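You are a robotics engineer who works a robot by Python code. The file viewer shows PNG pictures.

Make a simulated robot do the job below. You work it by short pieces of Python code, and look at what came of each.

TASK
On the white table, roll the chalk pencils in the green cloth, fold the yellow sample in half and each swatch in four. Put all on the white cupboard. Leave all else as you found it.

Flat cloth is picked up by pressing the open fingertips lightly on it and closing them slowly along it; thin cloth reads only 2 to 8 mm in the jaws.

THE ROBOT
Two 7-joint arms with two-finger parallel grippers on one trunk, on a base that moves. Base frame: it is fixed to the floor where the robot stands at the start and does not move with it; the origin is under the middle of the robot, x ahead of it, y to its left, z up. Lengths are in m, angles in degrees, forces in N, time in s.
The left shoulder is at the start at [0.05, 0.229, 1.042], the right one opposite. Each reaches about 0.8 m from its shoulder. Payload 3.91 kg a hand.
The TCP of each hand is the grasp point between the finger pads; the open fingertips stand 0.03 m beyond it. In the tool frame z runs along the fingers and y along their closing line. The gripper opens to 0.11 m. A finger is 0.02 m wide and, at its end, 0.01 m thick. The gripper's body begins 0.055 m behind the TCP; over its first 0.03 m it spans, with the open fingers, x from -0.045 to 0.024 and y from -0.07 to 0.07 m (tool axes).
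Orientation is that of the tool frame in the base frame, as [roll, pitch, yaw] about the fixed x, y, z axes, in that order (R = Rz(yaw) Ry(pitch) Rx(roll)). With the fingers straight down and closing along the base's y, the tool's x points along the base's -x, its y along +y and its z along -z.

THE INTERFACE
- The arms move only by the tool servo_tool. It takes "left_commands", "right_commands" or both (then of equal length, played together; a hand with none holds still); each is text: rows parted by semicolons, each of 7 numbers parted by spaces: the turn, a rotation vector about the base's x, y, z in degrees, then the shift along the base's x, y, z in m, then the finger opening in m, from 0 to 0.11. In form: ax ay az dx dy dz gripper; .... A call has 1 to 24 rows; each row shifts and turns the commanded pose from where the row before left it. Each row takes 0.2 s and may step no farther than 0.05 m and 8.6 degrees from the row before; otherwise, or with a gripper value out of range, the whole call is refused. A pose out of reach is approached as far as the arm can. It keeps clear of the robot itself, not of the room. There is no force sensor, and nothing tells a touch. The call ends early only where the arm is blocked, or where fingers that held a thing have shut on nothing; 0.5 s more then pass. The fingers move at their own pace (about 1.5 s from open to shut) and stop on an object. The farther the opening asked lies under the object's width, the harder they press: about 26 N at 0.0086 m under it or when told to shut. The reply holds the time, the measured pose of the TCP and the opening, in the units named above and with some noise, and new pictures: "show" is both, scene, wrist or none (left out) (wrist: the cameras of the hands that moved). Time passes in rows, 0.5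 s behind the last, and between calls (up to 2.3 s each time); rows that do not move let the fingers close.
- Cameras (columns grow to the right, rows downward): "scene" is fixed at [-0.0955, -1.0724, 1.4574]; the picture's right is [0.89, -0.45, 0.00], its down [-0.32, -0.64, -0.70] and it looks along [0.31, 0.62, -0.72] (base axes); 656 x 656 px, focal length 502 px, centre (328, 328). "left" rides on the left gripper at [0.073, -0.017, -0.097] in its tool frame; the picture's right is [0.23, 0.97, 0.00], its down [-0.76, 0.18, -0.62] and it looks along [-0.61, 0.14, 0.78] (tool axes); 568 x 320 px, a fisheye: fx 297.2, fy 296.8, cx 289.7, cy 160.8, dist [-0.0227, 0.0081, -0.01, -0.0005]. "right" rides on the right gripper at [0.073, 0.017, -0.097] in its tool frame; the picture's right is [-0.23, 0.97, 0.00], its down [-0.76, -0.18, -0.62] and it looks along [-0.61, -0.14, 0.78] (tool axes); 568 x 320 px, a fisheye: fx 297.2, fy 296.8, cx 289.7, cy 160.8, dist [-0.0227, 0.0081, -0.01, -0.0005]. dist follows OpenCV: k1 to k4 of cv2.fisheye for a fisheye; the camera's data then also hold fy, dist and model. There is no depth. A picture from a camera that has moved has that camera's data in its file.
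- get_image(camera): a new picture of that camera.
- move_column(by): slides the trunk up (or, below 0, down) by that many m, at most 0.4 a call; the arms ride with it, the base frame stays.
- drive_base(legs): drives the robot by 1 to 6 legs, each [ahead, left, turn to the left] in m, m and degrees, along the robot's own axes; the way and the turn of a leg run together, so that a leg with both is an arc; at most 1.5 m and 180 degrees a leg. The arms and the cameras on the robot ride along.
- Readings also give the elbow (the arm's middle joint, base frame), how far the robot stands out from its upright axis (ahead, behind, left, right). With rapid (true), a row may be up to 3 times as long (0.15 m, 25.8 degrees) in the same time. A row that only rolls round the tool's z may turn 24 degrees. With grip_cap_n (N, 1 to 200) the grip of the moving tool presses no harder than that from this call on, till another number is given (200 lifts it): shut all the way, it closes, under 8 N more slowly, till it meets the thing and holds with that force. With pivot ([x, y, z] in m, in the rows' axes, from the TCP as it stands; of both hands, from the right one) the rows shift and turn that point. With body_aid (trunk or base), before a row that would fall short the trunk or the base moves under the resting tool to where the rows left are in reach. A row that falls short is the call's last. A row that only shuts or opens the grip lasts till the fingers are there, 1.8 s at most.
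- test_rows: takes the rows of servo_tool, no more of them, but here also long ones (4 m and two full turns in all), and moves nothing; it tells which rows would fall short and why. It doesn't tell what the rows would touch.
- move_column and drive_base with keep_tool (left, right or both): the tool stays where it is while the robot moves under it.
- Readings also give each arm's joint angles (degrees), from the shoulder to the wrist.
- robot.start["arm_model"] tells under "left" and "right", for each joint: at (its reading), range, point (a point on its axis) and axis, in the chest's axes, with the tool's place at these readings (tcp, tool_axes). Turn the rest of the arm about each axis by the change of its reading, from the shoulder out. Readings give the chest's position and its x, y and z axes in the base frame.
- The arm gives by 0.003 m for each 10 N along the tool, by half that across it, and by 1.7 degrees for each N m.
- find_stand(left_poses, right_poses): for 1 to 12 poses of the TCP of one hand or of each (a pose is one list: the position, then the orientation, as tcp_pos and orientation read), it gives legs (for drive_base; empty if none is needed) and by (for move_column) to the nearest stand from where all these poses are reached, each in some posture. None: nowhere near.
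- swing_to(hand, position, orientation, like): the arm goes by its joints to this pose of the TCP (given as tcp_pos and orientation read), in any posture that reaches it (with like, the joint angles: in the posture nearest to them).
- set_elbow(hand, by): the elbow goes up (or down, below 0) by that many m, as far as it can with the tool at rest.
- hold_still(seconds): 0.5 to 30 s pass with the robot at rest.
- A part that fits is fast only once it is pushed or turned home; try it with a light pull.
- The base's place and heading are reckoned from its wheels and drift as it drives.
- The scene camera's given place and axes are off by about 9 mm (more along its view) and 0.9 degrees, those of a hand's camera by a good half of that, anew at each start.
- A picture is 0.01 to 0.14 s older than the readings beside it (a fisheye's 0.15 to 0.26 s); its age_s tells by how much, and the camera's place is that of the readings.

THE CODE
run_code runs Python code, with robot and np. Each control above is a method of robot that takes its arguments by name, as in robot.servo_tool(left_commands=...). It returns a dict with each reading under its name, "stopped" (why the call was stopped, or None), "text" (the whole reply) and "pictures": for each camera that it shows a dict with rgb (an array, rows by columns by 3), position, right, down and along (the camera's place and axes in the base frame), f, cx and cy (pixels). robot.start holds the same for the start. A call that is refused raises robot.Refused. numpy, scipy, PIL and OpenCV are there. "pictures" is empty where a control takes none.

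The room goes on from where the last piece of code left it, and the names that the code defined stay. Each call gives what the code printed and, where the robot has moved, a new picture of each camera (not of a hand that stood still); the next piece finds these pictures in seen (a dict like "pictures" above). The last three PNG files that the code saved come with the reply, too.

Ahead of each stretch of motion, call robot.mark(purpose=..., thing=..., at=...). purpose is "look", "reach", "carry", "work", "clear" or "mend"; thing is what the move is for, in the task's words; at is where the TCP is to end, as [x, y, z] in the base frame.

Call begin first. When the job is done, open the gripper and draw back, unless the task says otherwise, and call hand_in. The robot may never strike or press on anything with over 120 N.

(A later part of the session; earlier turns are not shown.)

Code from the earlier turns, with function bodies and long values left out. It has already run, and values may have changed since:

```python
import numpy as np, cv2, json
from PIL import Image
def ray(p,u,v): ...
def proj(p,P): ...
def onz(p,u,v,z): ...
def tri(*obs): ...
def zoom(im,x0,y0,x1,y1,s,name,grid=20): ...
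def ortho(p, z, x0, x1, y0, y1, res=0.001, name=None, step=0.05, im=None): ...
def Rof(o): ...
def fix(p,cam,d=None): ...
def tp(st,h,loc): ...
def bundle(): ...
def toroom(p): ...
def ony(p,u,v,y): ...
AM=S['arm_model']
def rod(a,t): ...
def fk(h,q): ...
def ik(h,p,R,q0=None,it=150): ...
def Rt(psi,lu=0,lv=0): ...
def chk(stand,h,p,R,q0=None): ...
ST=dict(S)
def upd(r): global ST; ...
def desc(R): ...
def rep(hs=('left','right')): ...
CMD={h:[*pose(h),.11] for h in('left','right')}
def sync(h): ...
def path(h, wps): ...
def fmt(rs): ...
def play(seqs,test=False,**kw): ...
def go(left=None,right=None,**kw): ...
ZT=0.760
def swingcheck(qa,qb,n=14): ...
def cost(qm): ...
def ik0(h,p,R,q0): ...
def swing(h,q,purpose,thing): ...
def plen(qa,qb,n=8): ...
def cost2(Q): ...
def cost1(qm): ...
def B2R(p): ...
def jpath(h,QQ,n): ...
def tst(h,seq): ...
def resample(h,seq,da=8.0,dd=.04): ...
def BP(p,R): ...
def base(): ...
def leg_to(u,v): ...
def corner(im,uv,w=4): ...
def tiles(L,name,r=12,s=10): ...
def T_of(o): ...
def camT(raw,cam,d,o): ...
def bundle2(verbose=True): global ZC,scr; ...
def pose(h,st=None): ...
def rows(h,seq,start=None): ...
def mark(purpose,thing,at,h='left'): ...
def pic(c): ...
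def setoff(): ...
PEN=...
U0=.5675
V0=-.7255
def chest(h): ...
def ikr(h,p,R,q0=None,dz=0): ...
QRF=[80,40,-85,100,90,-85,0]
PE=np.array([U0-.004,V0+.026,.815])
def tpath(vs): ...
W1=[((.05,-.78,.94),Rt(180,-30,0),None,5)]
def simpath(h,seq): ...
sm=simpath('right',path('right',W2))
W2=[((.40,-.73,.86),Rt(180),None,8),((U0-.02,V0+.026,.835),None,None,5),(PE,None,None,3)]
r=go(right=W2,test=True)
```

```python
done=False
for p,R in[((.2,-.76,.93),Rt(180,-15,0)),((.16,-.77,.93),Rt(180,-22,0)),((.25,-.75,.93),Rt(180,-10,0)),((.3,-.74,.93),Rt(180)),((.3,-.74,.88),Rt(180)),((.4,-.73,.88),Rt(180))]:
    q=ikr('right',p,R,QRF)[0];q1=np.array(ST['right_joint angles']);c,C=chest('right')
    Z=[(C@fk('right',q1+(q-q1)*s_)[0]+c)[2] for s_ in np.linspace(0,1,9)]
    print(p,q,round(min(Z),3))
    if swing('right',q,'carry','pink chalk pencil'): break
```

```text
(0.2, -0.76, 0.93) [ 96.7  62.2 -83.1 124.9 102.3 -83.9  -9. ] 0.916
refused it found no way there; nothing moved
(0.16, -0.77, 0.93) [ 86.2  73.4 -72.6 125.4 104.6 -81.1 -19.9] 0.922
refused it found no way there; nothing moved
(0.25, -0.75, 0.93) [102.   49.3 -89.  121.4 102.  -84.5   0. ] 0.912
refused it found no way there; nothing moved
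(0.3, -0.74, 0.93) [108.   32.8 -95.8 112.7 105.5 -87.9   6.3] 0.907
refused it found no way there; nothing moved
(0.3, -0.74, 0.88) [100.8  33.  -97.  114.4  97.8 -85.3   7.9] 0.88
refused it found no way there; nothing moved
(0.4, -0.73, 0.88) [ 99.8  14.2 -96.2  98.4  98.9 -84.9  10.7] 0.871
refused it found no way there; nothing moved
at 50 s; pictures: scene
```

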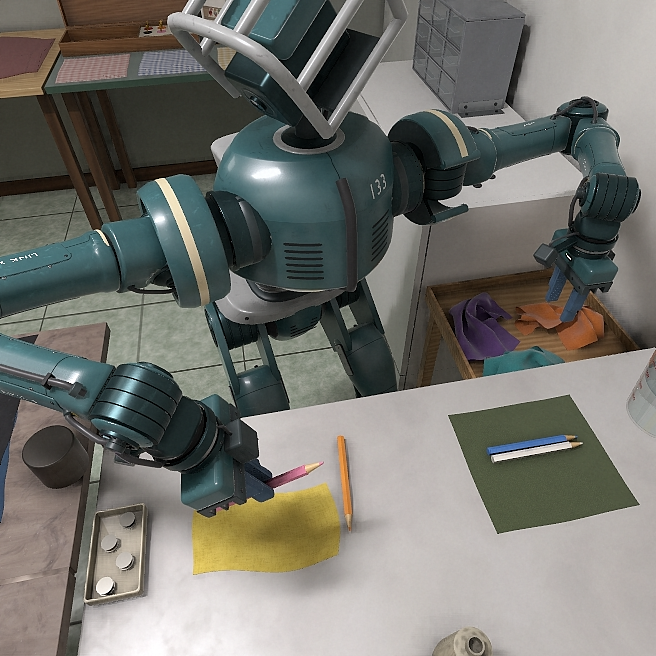

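```python
def simrows(h,seq,q):
    c,C=chest(h);out=[]
    for p,R,g in seq:
        q,e=ik0(h,C.T@(p-c),C.T@R,q);out.append((q.copy(),e,C@fk(h,q)[2][3]+c))
    return out
def simelbow(h,q,by):
    c,C=chest(h);t0,R0,pts,_=fk(h,q);z0=pts[3][2];lo,hi=np.array(AM[h]['range']).T
    for i in range(400):
        t,R,pts,axs=fk(h,q)
        if abs(pts[3][2]-z0)>=abs(by): break
        J=np.vstack([np.cross(axs,t-pts).T,.3*axs.T]);n=np.linalg.svd(J)[2][-1]
        dz=sum(np.cross(axs[j],pts[3]-pts[j])[2]*n[j] for j in range(3))
        qn=q+np.sign(dz*by)*n*1.0
        if (qn<lo).any() or (qn>hi).any(): break
        q,_=ik0(h,t0,R0,qn)
    return q
def pathfrom(h,start,wps):
    sv=CMD[h];CMD[h]=list(start);s=path(h,wps);CMD[h]=sv;return s
c,C=chest('right')
for ub,lean,by in[(.07,-30,-.08),(.07,-30,-.12),(.08,-35,-.12),(.10,-45,-.12),(.07,-30,-.15)]:
    s1=path('right',[((ub,-.775,.93),Rt(180,lean,0),None,4)]);q=simrows('right',s1,np.array(ST['right_joint angles']))[-1][0]
    qe=simelbow('right',q,by)
    s2=pathfrom('right',s1[-1],[((.40,-.73,.86),Rt(180),None,10),((U0-.02,V0+.026,.835),None,None,5),(PE,None,None,3)])
    o=simrows('right',s2,qe)
    print(ub,lean,by,np.round(q),np.round(qe),np.round(C@fk('right',qe)[2][3]+c,2));
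    for x in o[2::3]: print('     ',np.round(x[0]),round(x[1],3),np.round(x[2],2))
```

```text
0.07 -30 -0.08 [-30.  86.  42. 122. 114. -80. -42.] [  9.  70.  14. 122. 104. -97. -36.] [-0.2  -0.58  0.95]
      [ 38.  67. -18. 126.  97. -99. -23.] 0.0 [-0.18 -0.63  0.96]
      [  56.   40.  -42.  124.   80. -111.   -3.] 0.0 [-0.05 -0.72  0.92]
      [  64.   15.  -59.  106.   70. -115.    6.] 0.0 [ 0.09 -0.75  0.92]
      [  69.   -3.  -66.   85.   65. -111.    6.] 0.0 [ 0.19 -0.73  0.94]
      [  71.  -17.  -69.   65.   62. -105.    2.] 0.0 [ 0.25 -0.69  0.96]
      [  71.  -20.  -71.   58.   61. -101.    0.] 0.0 [ 0.27 -0.68  0.96]
0.07 -30 -0.12 [-30.  86.  42. 122. 114. -80. -42.] [  15.   61.   14.  122.  100. -106.  -34.] [-0.18 -0.6   0.91]
      [  34.   60.  -11.  126.   94. -106.  -22.] 0.0 [-0.16 -0.64  0.92]
      [  53.   38.  -38.  124.   78. -115.   -4.] 0.0 [-0.04 -0.72  0.9 ]
      [  64.   15.  -59.  106.   70. -115.    6.] 0.0 [ 0.09 -0.75  0.92]
      [  69.   -3.  -66.   85.   65. -111.    6.] 0.0 [ 0.19 -0.73  0.94]
      [  71.  -17.  -69.   65.   62. -105.    2.] 0.0 [ 0.25 -0.69  0.96]
      [  71.  -20.  -71.   58.   61. -101.    0.] 0.0 [ 0.27 -0.68  0.96]
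0.08 -35 -0.12 [-31.  85.  42. 122. 116. -76. -44.] [  12.   60.   16.  122.  102. -102.  -35.] [-0.18 -0.59  0.9 ]
      [  32.   61.  -10.  126.   95. -102.  -23.] 0.0 [-0.16 -0.64  0.93]
      [  53.   39.  -39.  124.   79. -112.   -4.] 0.0 [-0.05 -0.72  0.91]
      [  64.   15.  -58.  106.   69. -115.    6.] 0.0 [ 0.09 -0.75  0.92]
      [  69.   -3.  -66.   85.   65. -111.    6.] 0.0 [ 0.19 -0.73  0.94]
      [  71.  -17.  -69.   65.   62. -105.    2.] 0.0 [ 0.25 -0.69  0.96]
      [  71.  -20.  -71.   58.   61. -101.    0.] 0.0 [ 0.27 -0.68  0.96]
0.1 -45 -0.12 [-33.  83.  42. 122. 122. -68. -49.] [  6.  59.  19. 122. 106. -93. -38.] [-0.18 -0.58  0.89]
      [ 29.  64. -10. 127.  98. -92. -25.] 0.0 [-0.17 -0.63  0.93]
      [  53.   41.  -40.  125.   80. -106.   -4.] 0.0 [-0.06 -0.71  0.91]
      [  64.   16.  -58.  107.   70. -114.    6.] 0.0 [ 0.09 -0.75  0.92]
      [  69.   -3.  -66.   85.   65. -111.    6.] 0.0 [ 0.19 -0.73  0.94]
      [  71.  -17.  -69.   65.   62. -105.    2.] 0.0 [ 0.25 -0.69  0.96]
      [  71.  -20.  -71.   58.   61. -101.    0.] 0.0 [ 0.27 -0.68  0.96]
0.07 -30 -0.15 [-30.  86.  42. 122. 114. -80. -42.] [  19.   53.   16.  122.   96. -114.  -33.] [-0.15 -0.61  0.88]
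      [  32.   52.   -5.  126.   90. -114.  -22.] 0.0 [-0.13 -0.65  0.89]
      [  53.   37.  -38.  124.   78. -115.   -4.] 0.0 [-0.04 -0.72  0.9 ]
      [  64.   15.  -59.  106.   70. -115.    6.] 0.0 [ 0.09 -0.75  0.92]
      [  69.   -3.  -66.   85.   65. -111.    6.] 0.0 [ 0.19 -0.73  0.94]
      [  71.  -17.  -69.   65.   62. -105.    2.] 0.0 [ 0.25 -0.69  0.96]
      [  71.  -20.  -71.   58.   61. -101.    0.] 0.0 [ 0.27 -0.68  0.96]
at 50 s; pictures: none, as the robot has not moved
```

```python
mark('mend','pink chalk pencil',(.07,-.775,1.01),'right')
r=upd(robot.move_column(by=.08));sync('left');sync('right');rep()
r=go(right=[((.07,-.775,1.01),Rt(180,-30,0),None,4)]);rep(['right'])
r=upd(robot.set_elbow(hand='right',by=-.07));rep(['right'])
W2=[((.22,-.76,.97),Rt(180,-15,0),None,5),((.40,-.73,.87),Rt(180),None,6),((U0-.02,V0+.026,.835),None,None,5),(PE,None,None,3)]
for x in simrows('right',path('right',W2),np.array(ST['right_joint angles']))[::2]: print('     ',np.round(x[0]),round(x[1],3),np.round(x[2],2))
r=go(right=W2,test=True)
```

```text
left [ 0.6797 -0.5202  0.9694] [180.    0.1  -0. ] w 0.0407 q [91.8, 91.2, -83.3, 135.8, -83.9, 95.9, -62.4] elbow [ 0.81 -0.26  1.12] off cmd [0. 0. 0.]
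right [ 0.1403 -0.7699  1.0088] [-179.9  -25.2   -0.4] w 0.0118 q [-35.0, 105.0, 41.1, 125.6, 116.0, -65.1, -31.4] elbow [-0.19 -0.63  1.19] off cmd [0. 0. 0.]
right [ 0.0701 -0.7758  1.0109] [-180.   -29.8    0.2] w 0.0118 q [-28.7, 86.0, 41.3, 122.1, 113.4, -80.1, -42.0] elbow [-0.22 -0.58  1.11] off cmd [ 0.1 -0.8  0.9]
right [ 0.0702 -0.7761  1.0109] [179.7 -29.6   0.5] w 0.0118 q [6.1, 74.3, 14.2, 122.2, 106.2, -92.3, -37.3] elbow [-0.2  -0.59  1.05] off cmd [ 0.2 -1.1  0.9]
      [ 14.  79.   3. 123. 107. -89. -36.] 0.0 [-0.21 -0.58  1.07]
      [ 42.  63. -24. 127.  94. -99. -20.] 0.0 [-0.16 -0.65  1.03]
      [  53.   46.  -39.  125.   82. -106.   -7.] 0.0 [-0.08 -0.7   1.  ]
      [  56.   34.  -50.  120.   73. -109.   -1.] 0.0 [-0.02 -0.73  0.99]
      [  57.   22.  -60.  110.   65. -109.    2.] 0.0 [ 0.05 -0.73  0.97]
      [  59.   10.  -66.   97.   60. -109.    3.] 0.0 [ 0.11 -0.73  0.97]
      [  60.   -2.  -70.   83.   57. -105.    3.] 0.0 [ 0.18 -0.71  0.98]
      [  62.  -14.  -72.   67.   55. -100.    0.] 0.0 [ 0.23 -0.69  0.99]
      [ 62. -19. -73.  57.  54. -96.  -2.] 0.0 [ 0.26 -0.67  1.  ]
      [ 62. -21. -74.  53.  53. -94.  -4.] 0.0 [ 0.27 -0.66  1.  ]
every row is in reach
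at 54 s; pictures: scene, right, left
```

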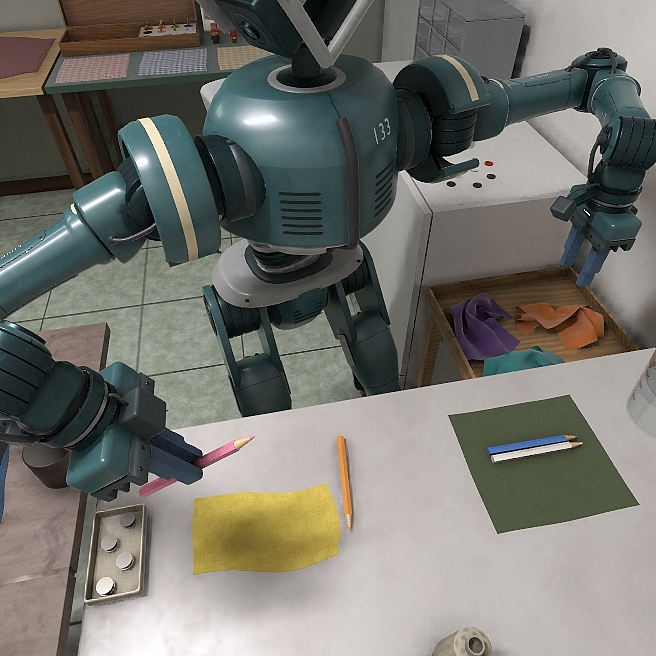

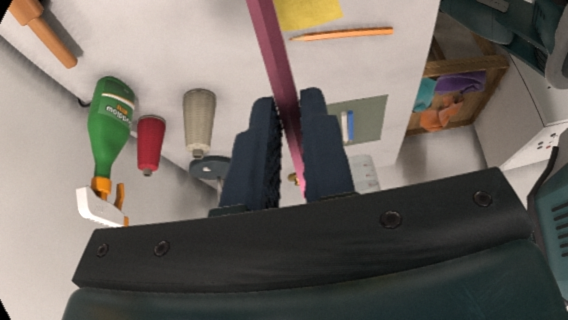

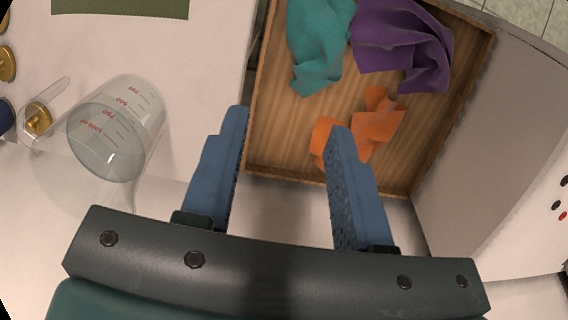

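```python
A12=pic('left')
mark('carry','pink chalk pencil',PE,'right')
r=go(right=W2);rep(['right'])
A=pic('right');B=pic('scene')
ortho(A,ZT+.007,0.42,0.72,-0.86,-0.6,0.0004,'a.png',0.02);zoom(B['rgb'],470,390,620,480,8,'b.png',10)
```

```text
right [ 0.5636 -0.6995  0.8158] [179.9   0.3   0.3] w 0.0118 q [66.0, -20.3, -80.1, 52.8, 60.8, -90.7, -1.4] elbow [ 0.27 -0.69  1.01] off cmd [ 0.1 -0.   0.8]
at 58 s; pictures: scene, right, a.png, b.png
```

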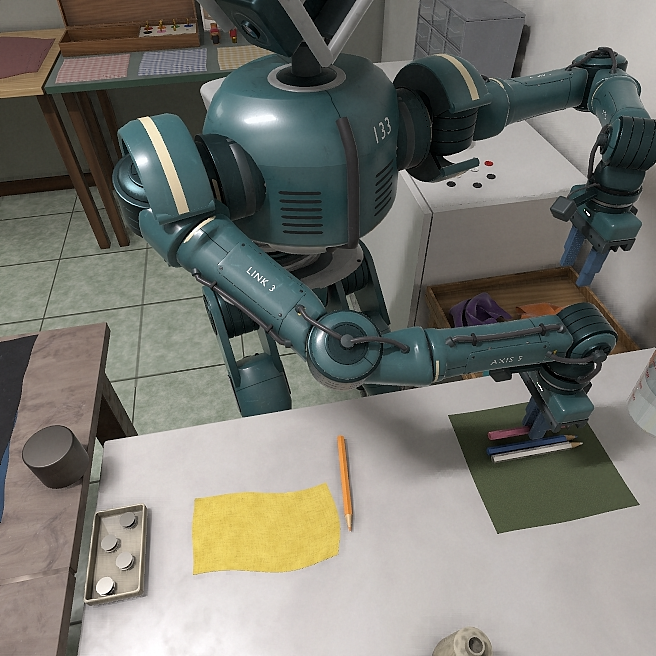

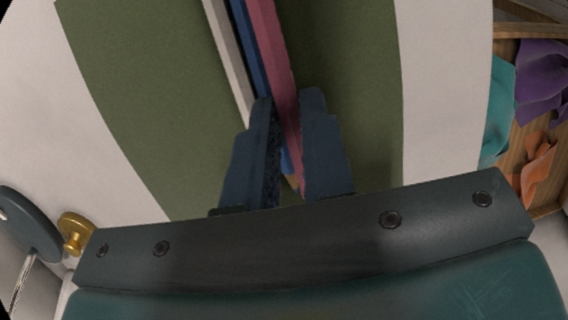

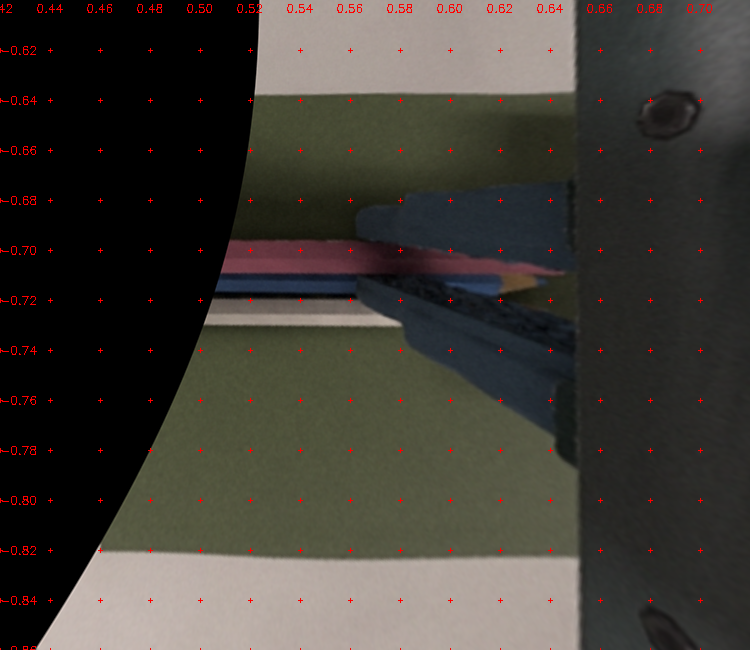

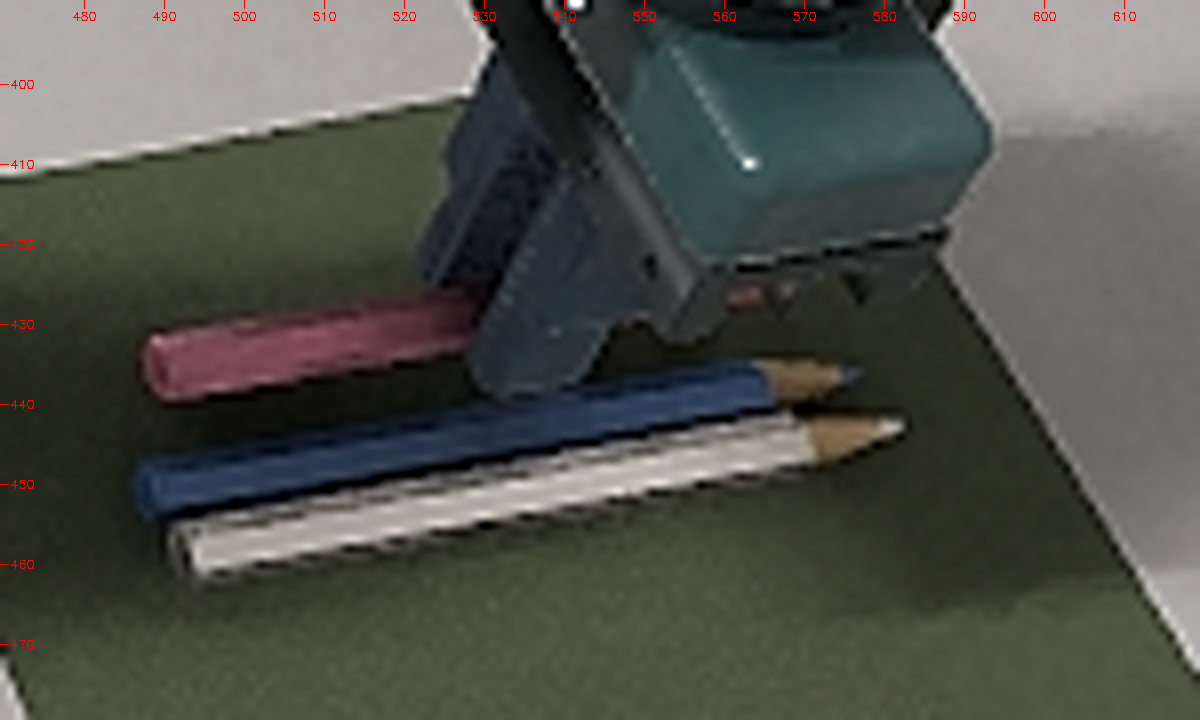

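```python
r=go(right=[((U0-.003,-.6985,.804),None,None,3)]);rep(['right'])
r=go(right=[(None,None,.02,1)]);rep(['right'])
a,b=PEN['orange'];c=(a+b)/2
mark('reach','orange chalk pencil',(c[0],c[1],.795),'right')
r=go(right=[((U0-.02,-.70,.835),None,None,3),((c[0]+.003,c[1],.825),Rt(83.2),.03,12),((c[0],c[1],.81),None,.026,2)]);rep(['right'])
A=pic('right');B=pic('scene')
ortho(A,ZT+.005,0.12,0.42,-0.86,-0.6,0.0004,'a.png',0.02);ortho(B,ZT+.007,0.42,0.72,-0.86,-0.6,0.0004,'b.png',0.02);
```

```text
right [ 0.5646 -0.6991  0.8047] [179.9   0.2   0.4] w 0.0118 q [65.1, -20.8, -80.7, 51.4, 60.1, -89.3, -2.0] elbow [ 0.27 -0.68  1.01] off cmd [ 0.1 -0.6  0.7]
right [ 0.5646 -0.699   0.8047] [179.9   0.2   0.4] w 0.0198 q [65.1, -20.8, -80.7, 51.4, 60.1, -89.3, -2.0] elbow [ 0.27 -0.68  1.01] off cmd [ 0.1 -0.5  0.7]
right [ 0.2642 -0.7163  0.8111] [83.2  0.2 -0. ] w 0.0255 q [50.8, 36.6, -71.2, 118.5, 59.9, -98.8, 98.6] elbow [-0.03 -0.72  0.96] off cmd [-0.4 -0.3  1.1]
at 64 s; pictures: scene, right, a.png, b.png
```

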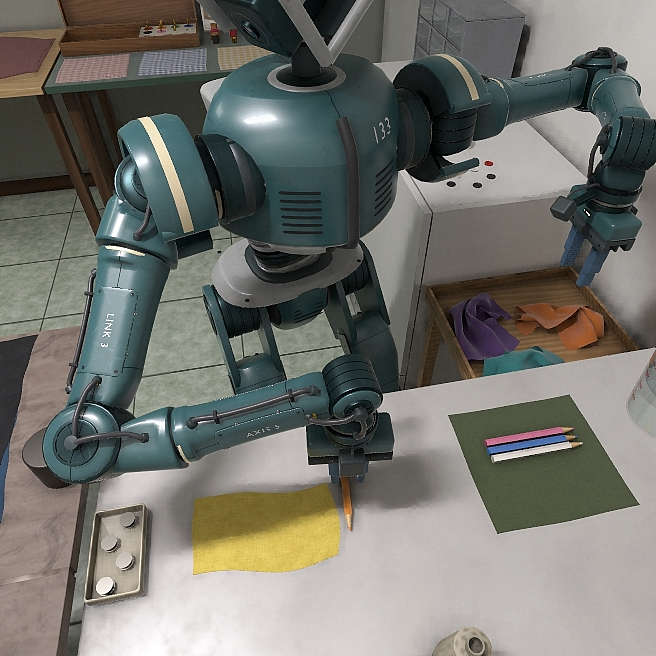

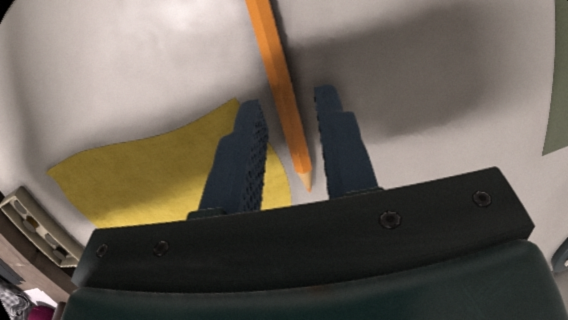

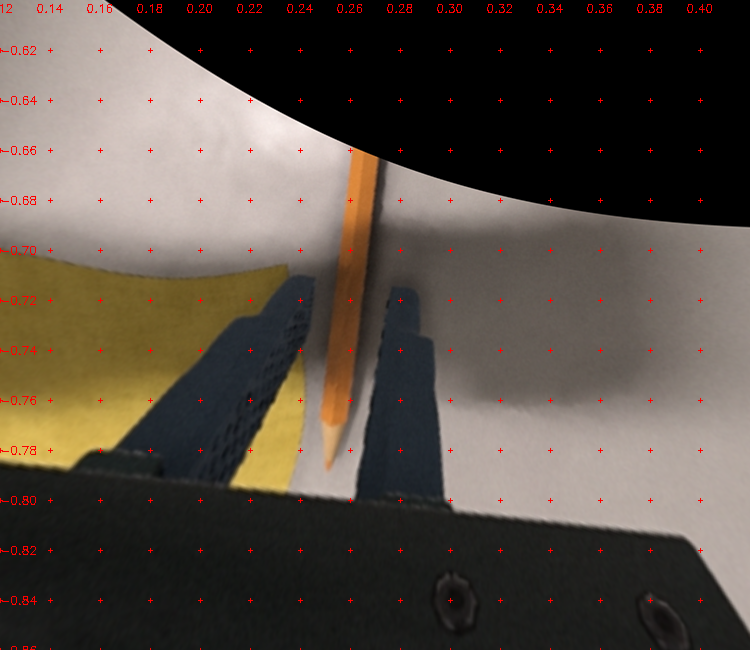

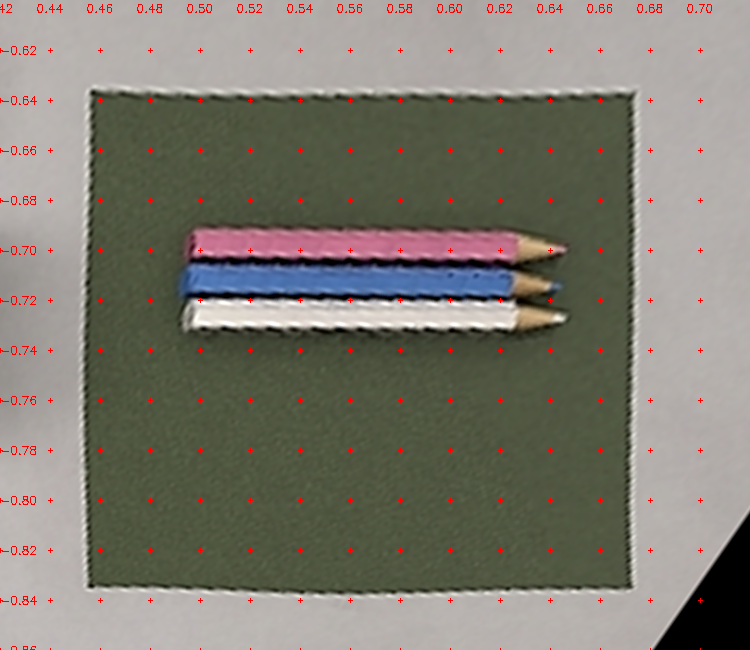

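```python
r=go(right=[((c[0]-.003,c[1],.789),None,.023,4)]);rep(['right'])
```

```text
right [ 0.2615 -0.7167  0.7904] [83.2  0.2 -0. ] w 0.0228 q [48.9, 37.0, -72.4, 117.0, 57.4, -96.2, 97.3] elbow [-0.03 -0.72  0.96] off cmd [-0.  -0.7  1.4]
at 65 s; pictures: scene, right
```

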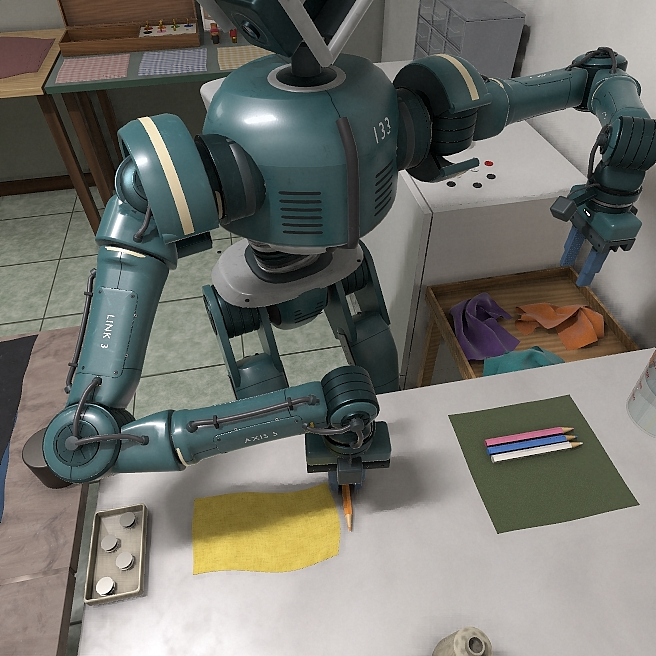

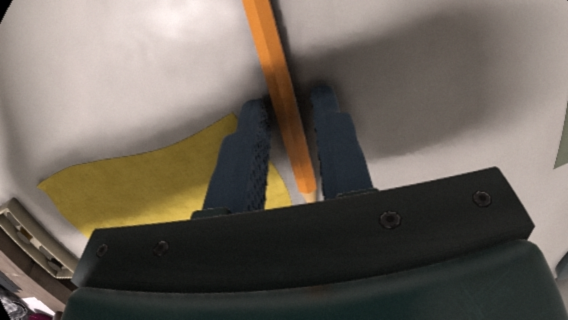

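```python
r=go(right=[(None,None,0,1)]);rep(['right'])
mark('carry','orange chalk pencil',(U0,-.7052,.803),'right')
r=go(right=[((c[0]+.01,c[1],.83),None,None,3),((U0-.01,-.7052,.83),Rt(180),None,12),((U0-.001,-.7048,.803),None,None,4)]);rep(['right'])
A=pic('right');B=pic('scene')
ortho(A,ZT+.007,0.42,0.72,-0.86,-0.6,0.0004,'a.png',0.02);zoom(B['rgb'],470,390,620,480,8,'b.png',10)
```

```text
right [ 0.2617 -0.7169  0.7904] [83.1  0.1 -0.2] w 0.0118 q [48.8, 37.0, -72.3, 116.9, 57.6, -96.1, 97.2] elbow [-0.03 -0.72  0.96] off cmd [ 0.1 -0.9  1.4]
right [ 0.5664 -0.7061  0.8041] [179.9   0.4   0.3] w 0.0118 q [68.5, -21.3, -85.5, 48.6, 66.6, -86.4, -2.5] elbow [ 0.28 -0.69  1.02] off cmd [-0.1 -1.3  1.1]
at 70 s; pictures: scene, right, a.png, b.png
```

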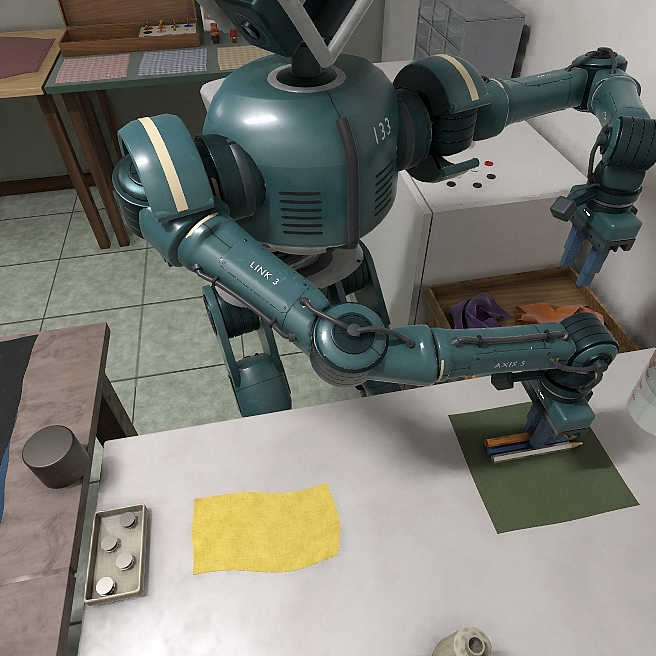

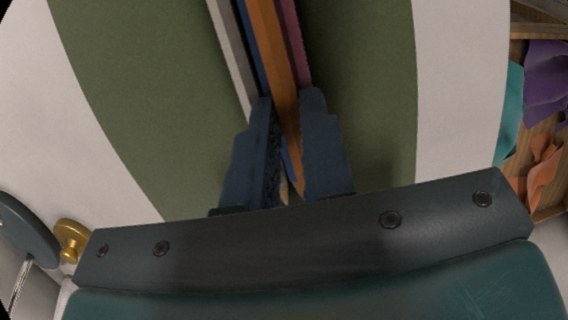

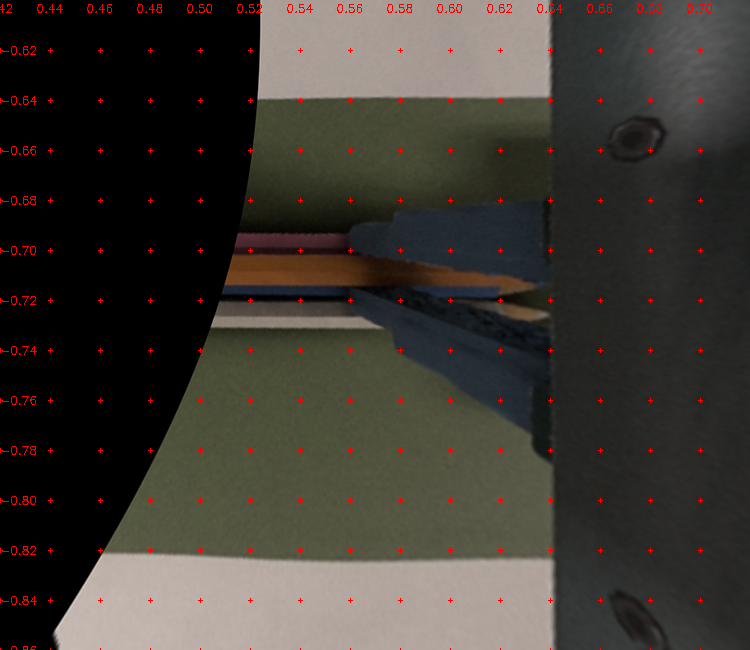

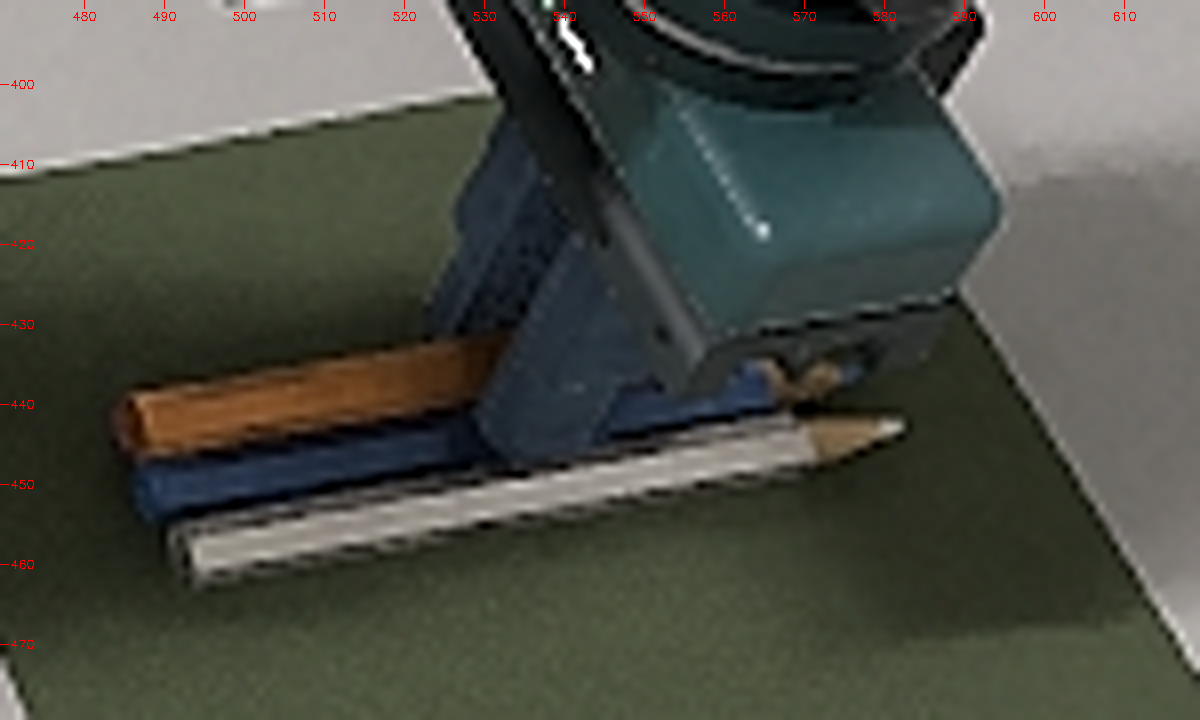

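```python
r=go(right=[((U0-.001,-.7045,.8),None,None,1)]);rep(['right'])
r=go(right=[(None,None,.019,1)])
UL,UR,VG=.663,.472,-.652
mark('reach','green cloth',(UL,VG,.795))
WR=[((U0-.01,-.70,.828),None,None,3),((UR,VG,.82),None,.03,5),((UR,VG,.805),None,None,3)]
WL=[((.675,-.54,.95),None,None,3),((UL,VG+.005,.85),None,.03,6),((UL,VG,.808),None,None,4)]
r=go(left=WL,right=WR,test=True)
if 'every row' in r['text']:
    r=go(left=WL,right=WR);rep()
    A=pic('left');A_=pic('right');B=pic('scene')
    ortho(A,ZT+.0015,0.42,0.72,-0.86,-0.6,0.0004,'a.png',0.02);ortho(A_,ZT+.0015,0.42,0.72,-0.86,-0.6,0.0004,'b.png',0.02);zoom(B['rgb'],430,360,630,500,6,'c.png',10)
```

```text
right [ 0.5668 -0.7052  0.8009] [179.9   0.4   0.3] w 0.0118 q [68.1, -21.4, -85.7, 48.4, 66.3, -86.0, -2.5] elbow [ 0.28 -0.68  1.02] off cmd [ 0.3 -0.7  0.9]
every row is in reach
left [ 0.6631 -0.6513  0.809 ] [180.    0.2   0.1] w 0.0315 q [75.1, 62.3, -95.3, 109.6, -102.9, 74.9, -58.2] elbow [ 0.81 -0.41  1.08] off cmd [0.1 0.7 1. ]
right [ 0.4719 -0.653   0.8062] [179.9   0.5   0.4] w 0.0296 q [65.3, -2.1, -88.2, 87.9, 65.0, -92.2, 16.7] elbow [ 0.19 -0.73  0.99] off cmd [-0.1 -1.   1.2]
at 74 s; pictures: scene, right, left, a.png, b.png, c.png
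```

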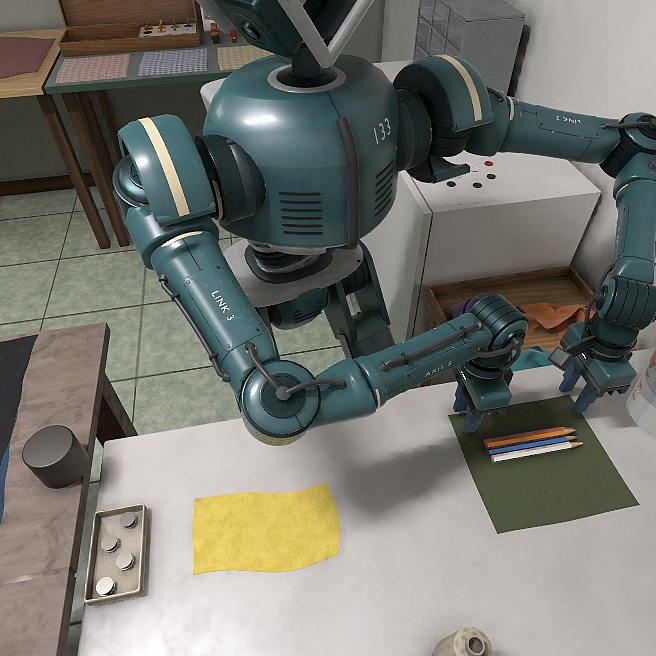

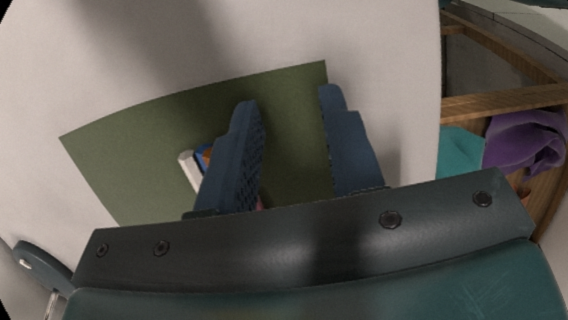

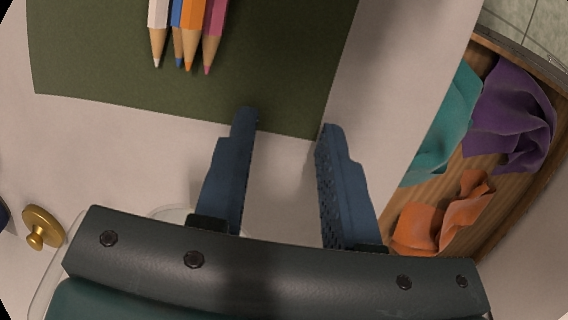

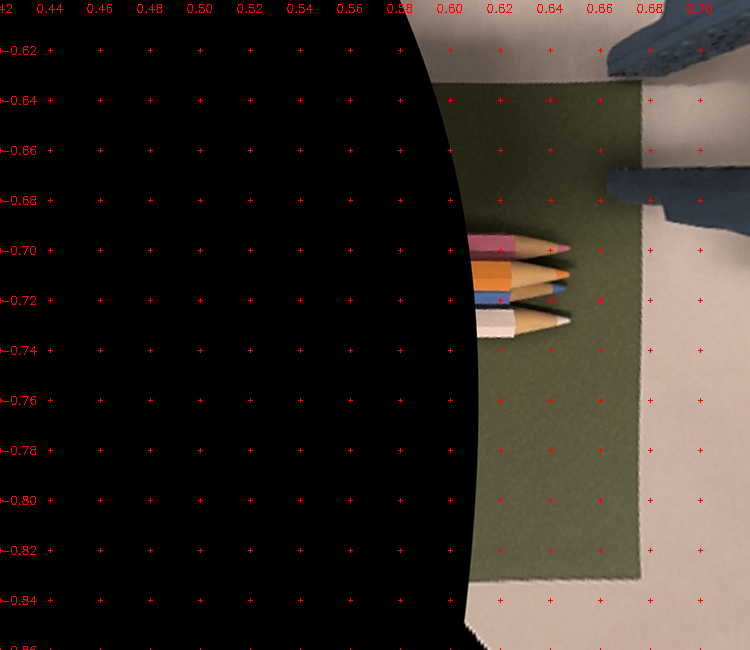

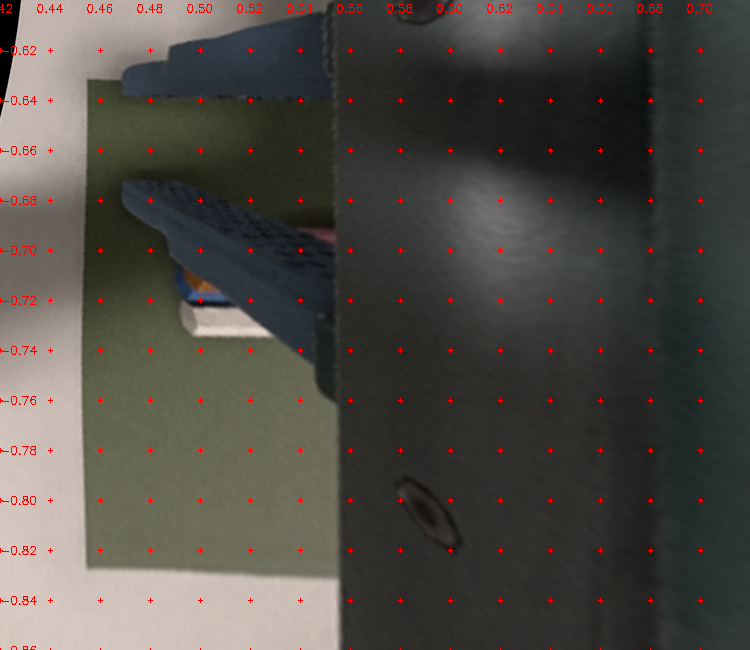

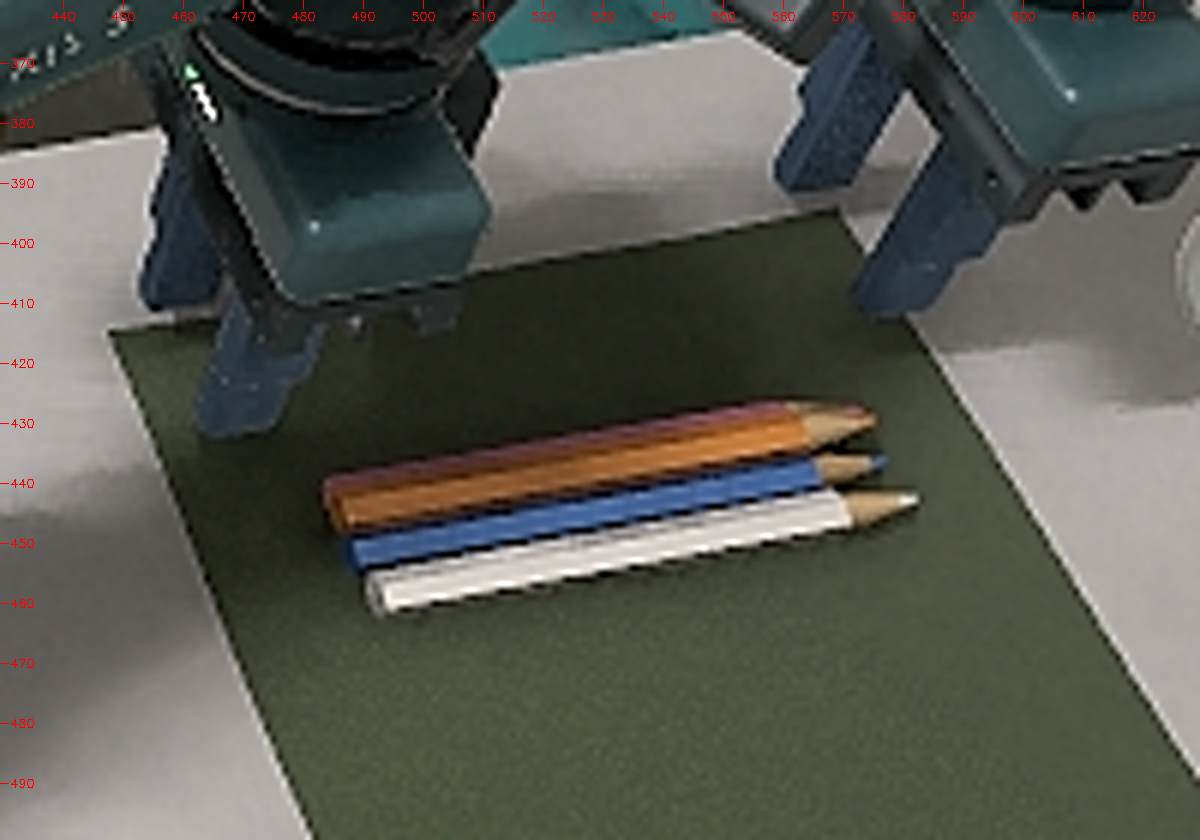

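```python
r=go(left=[((UL+.001,VG-.001,.7915),None,None,4)],right=[((UR-.002,VG+.001,.788),None,None,4)]);rep()
```

```text
left [ 0.6639 -0.6526  0.7947] [180.    0.    0.1] w 0.0281 q [73.5, 61.4, -95.8, 108.0, -104.2, 73.3, -58.3] elbow [ 0.81 -0.41  1.07] off cmd [-0.1  0.4  3.2]
right [ 0.4704 -0.6515  0.791 ] [179.9   0.2   0.3] w 0.0296 q [63.8, -1.8, -89.3, 87.2, 63.6, -90.5, 16.3] elbow [ 0.19 -0.73  0.99] off cmd [ 0.4 -0.5  3. ]
at 75 s; pictures: scene, right, left
```

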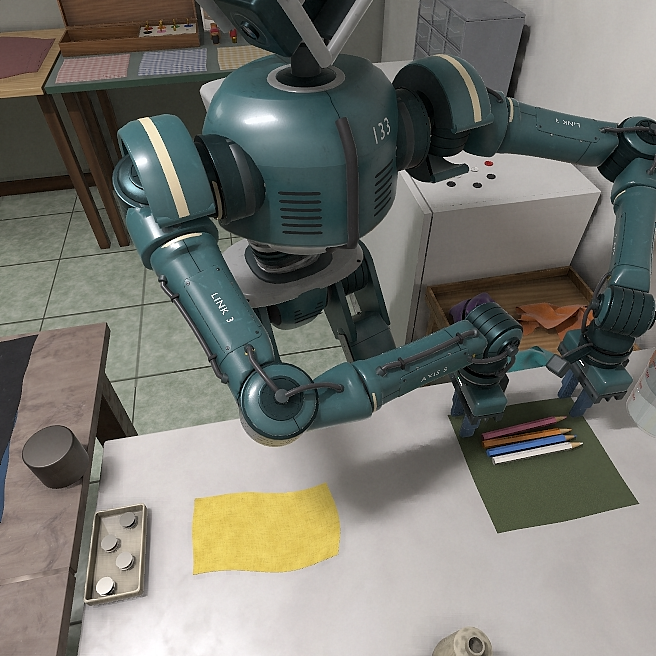

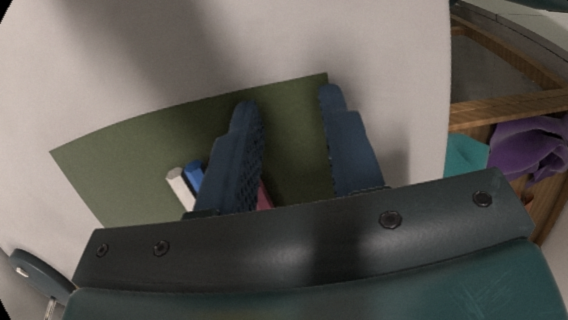

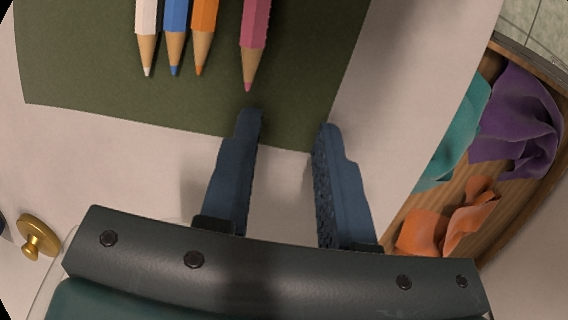

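```python
def closeslow(hs,shift=None,cap=20,step=.004):
    seqs={}
    n=int(np.ceil(max(CMD[h][2] for h in hs)/step))
    for h in hs:
        p,R,g=CMD[h];s_=np.zeros(3) if not shift or h not in shift else np.array(shift[h])
        seqs[h]=[(p+s_*(i+1)/n,R,g*(1-(i+1)/n)) for i in range(n)]+[(p+s_,R,0)]*2
    return play(seqs,grip_cap_n=cap)
def views(x0,x1,y0,y1,box,hs=('left','right'),z=ZT+.002,res=.0004):
    global B,HA
    B=pic('scene');ortho(B,z,x0,x1,y0,y1,res,'a.png',0.02)
    zoom(B['rgb'],*box,max(2,int(1100/(box[2]-box[0]))),'b.png',10 if box[2]-box[0]<260 else 20)
    HA={h:pic(h) for h in hs}
    if hs: Image.fromarray(np.vstack([cv2.resize(HA[h]['rgb'],None,fx=2,fy=2,interpolation=cv2.INTER_CUBIC) for h in hs])).save('c.png')
r=closeslow(['left','right']);rep()
views(.42,.72,-.86,-.6,(430,360,650,540))
```

```text
left [ 0.6632 -0.6532  0.7948] [180.   -0.3   0.1] w 0.0057 q [73.5, 61.1, -95.8, 108.1, -104.6, 73.6, -57.9] elbow [ 0.81 -0.41  1.07] off cmd [-0.8 -0.2  3.3]
right [ 0.4705 -0.6514  0.791 ] [180.    0.    0.3] w 0.0057 q [63.8, -1.7, -89.2, 87.3, 63.5, -90.4, 16.2] elbow [ 0.19 -0.73  0.99] off cmd [ 0.5 -0.4  3. ]
at 88 s; pictures: scene, right, left, a.png, b.png, c.png
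```

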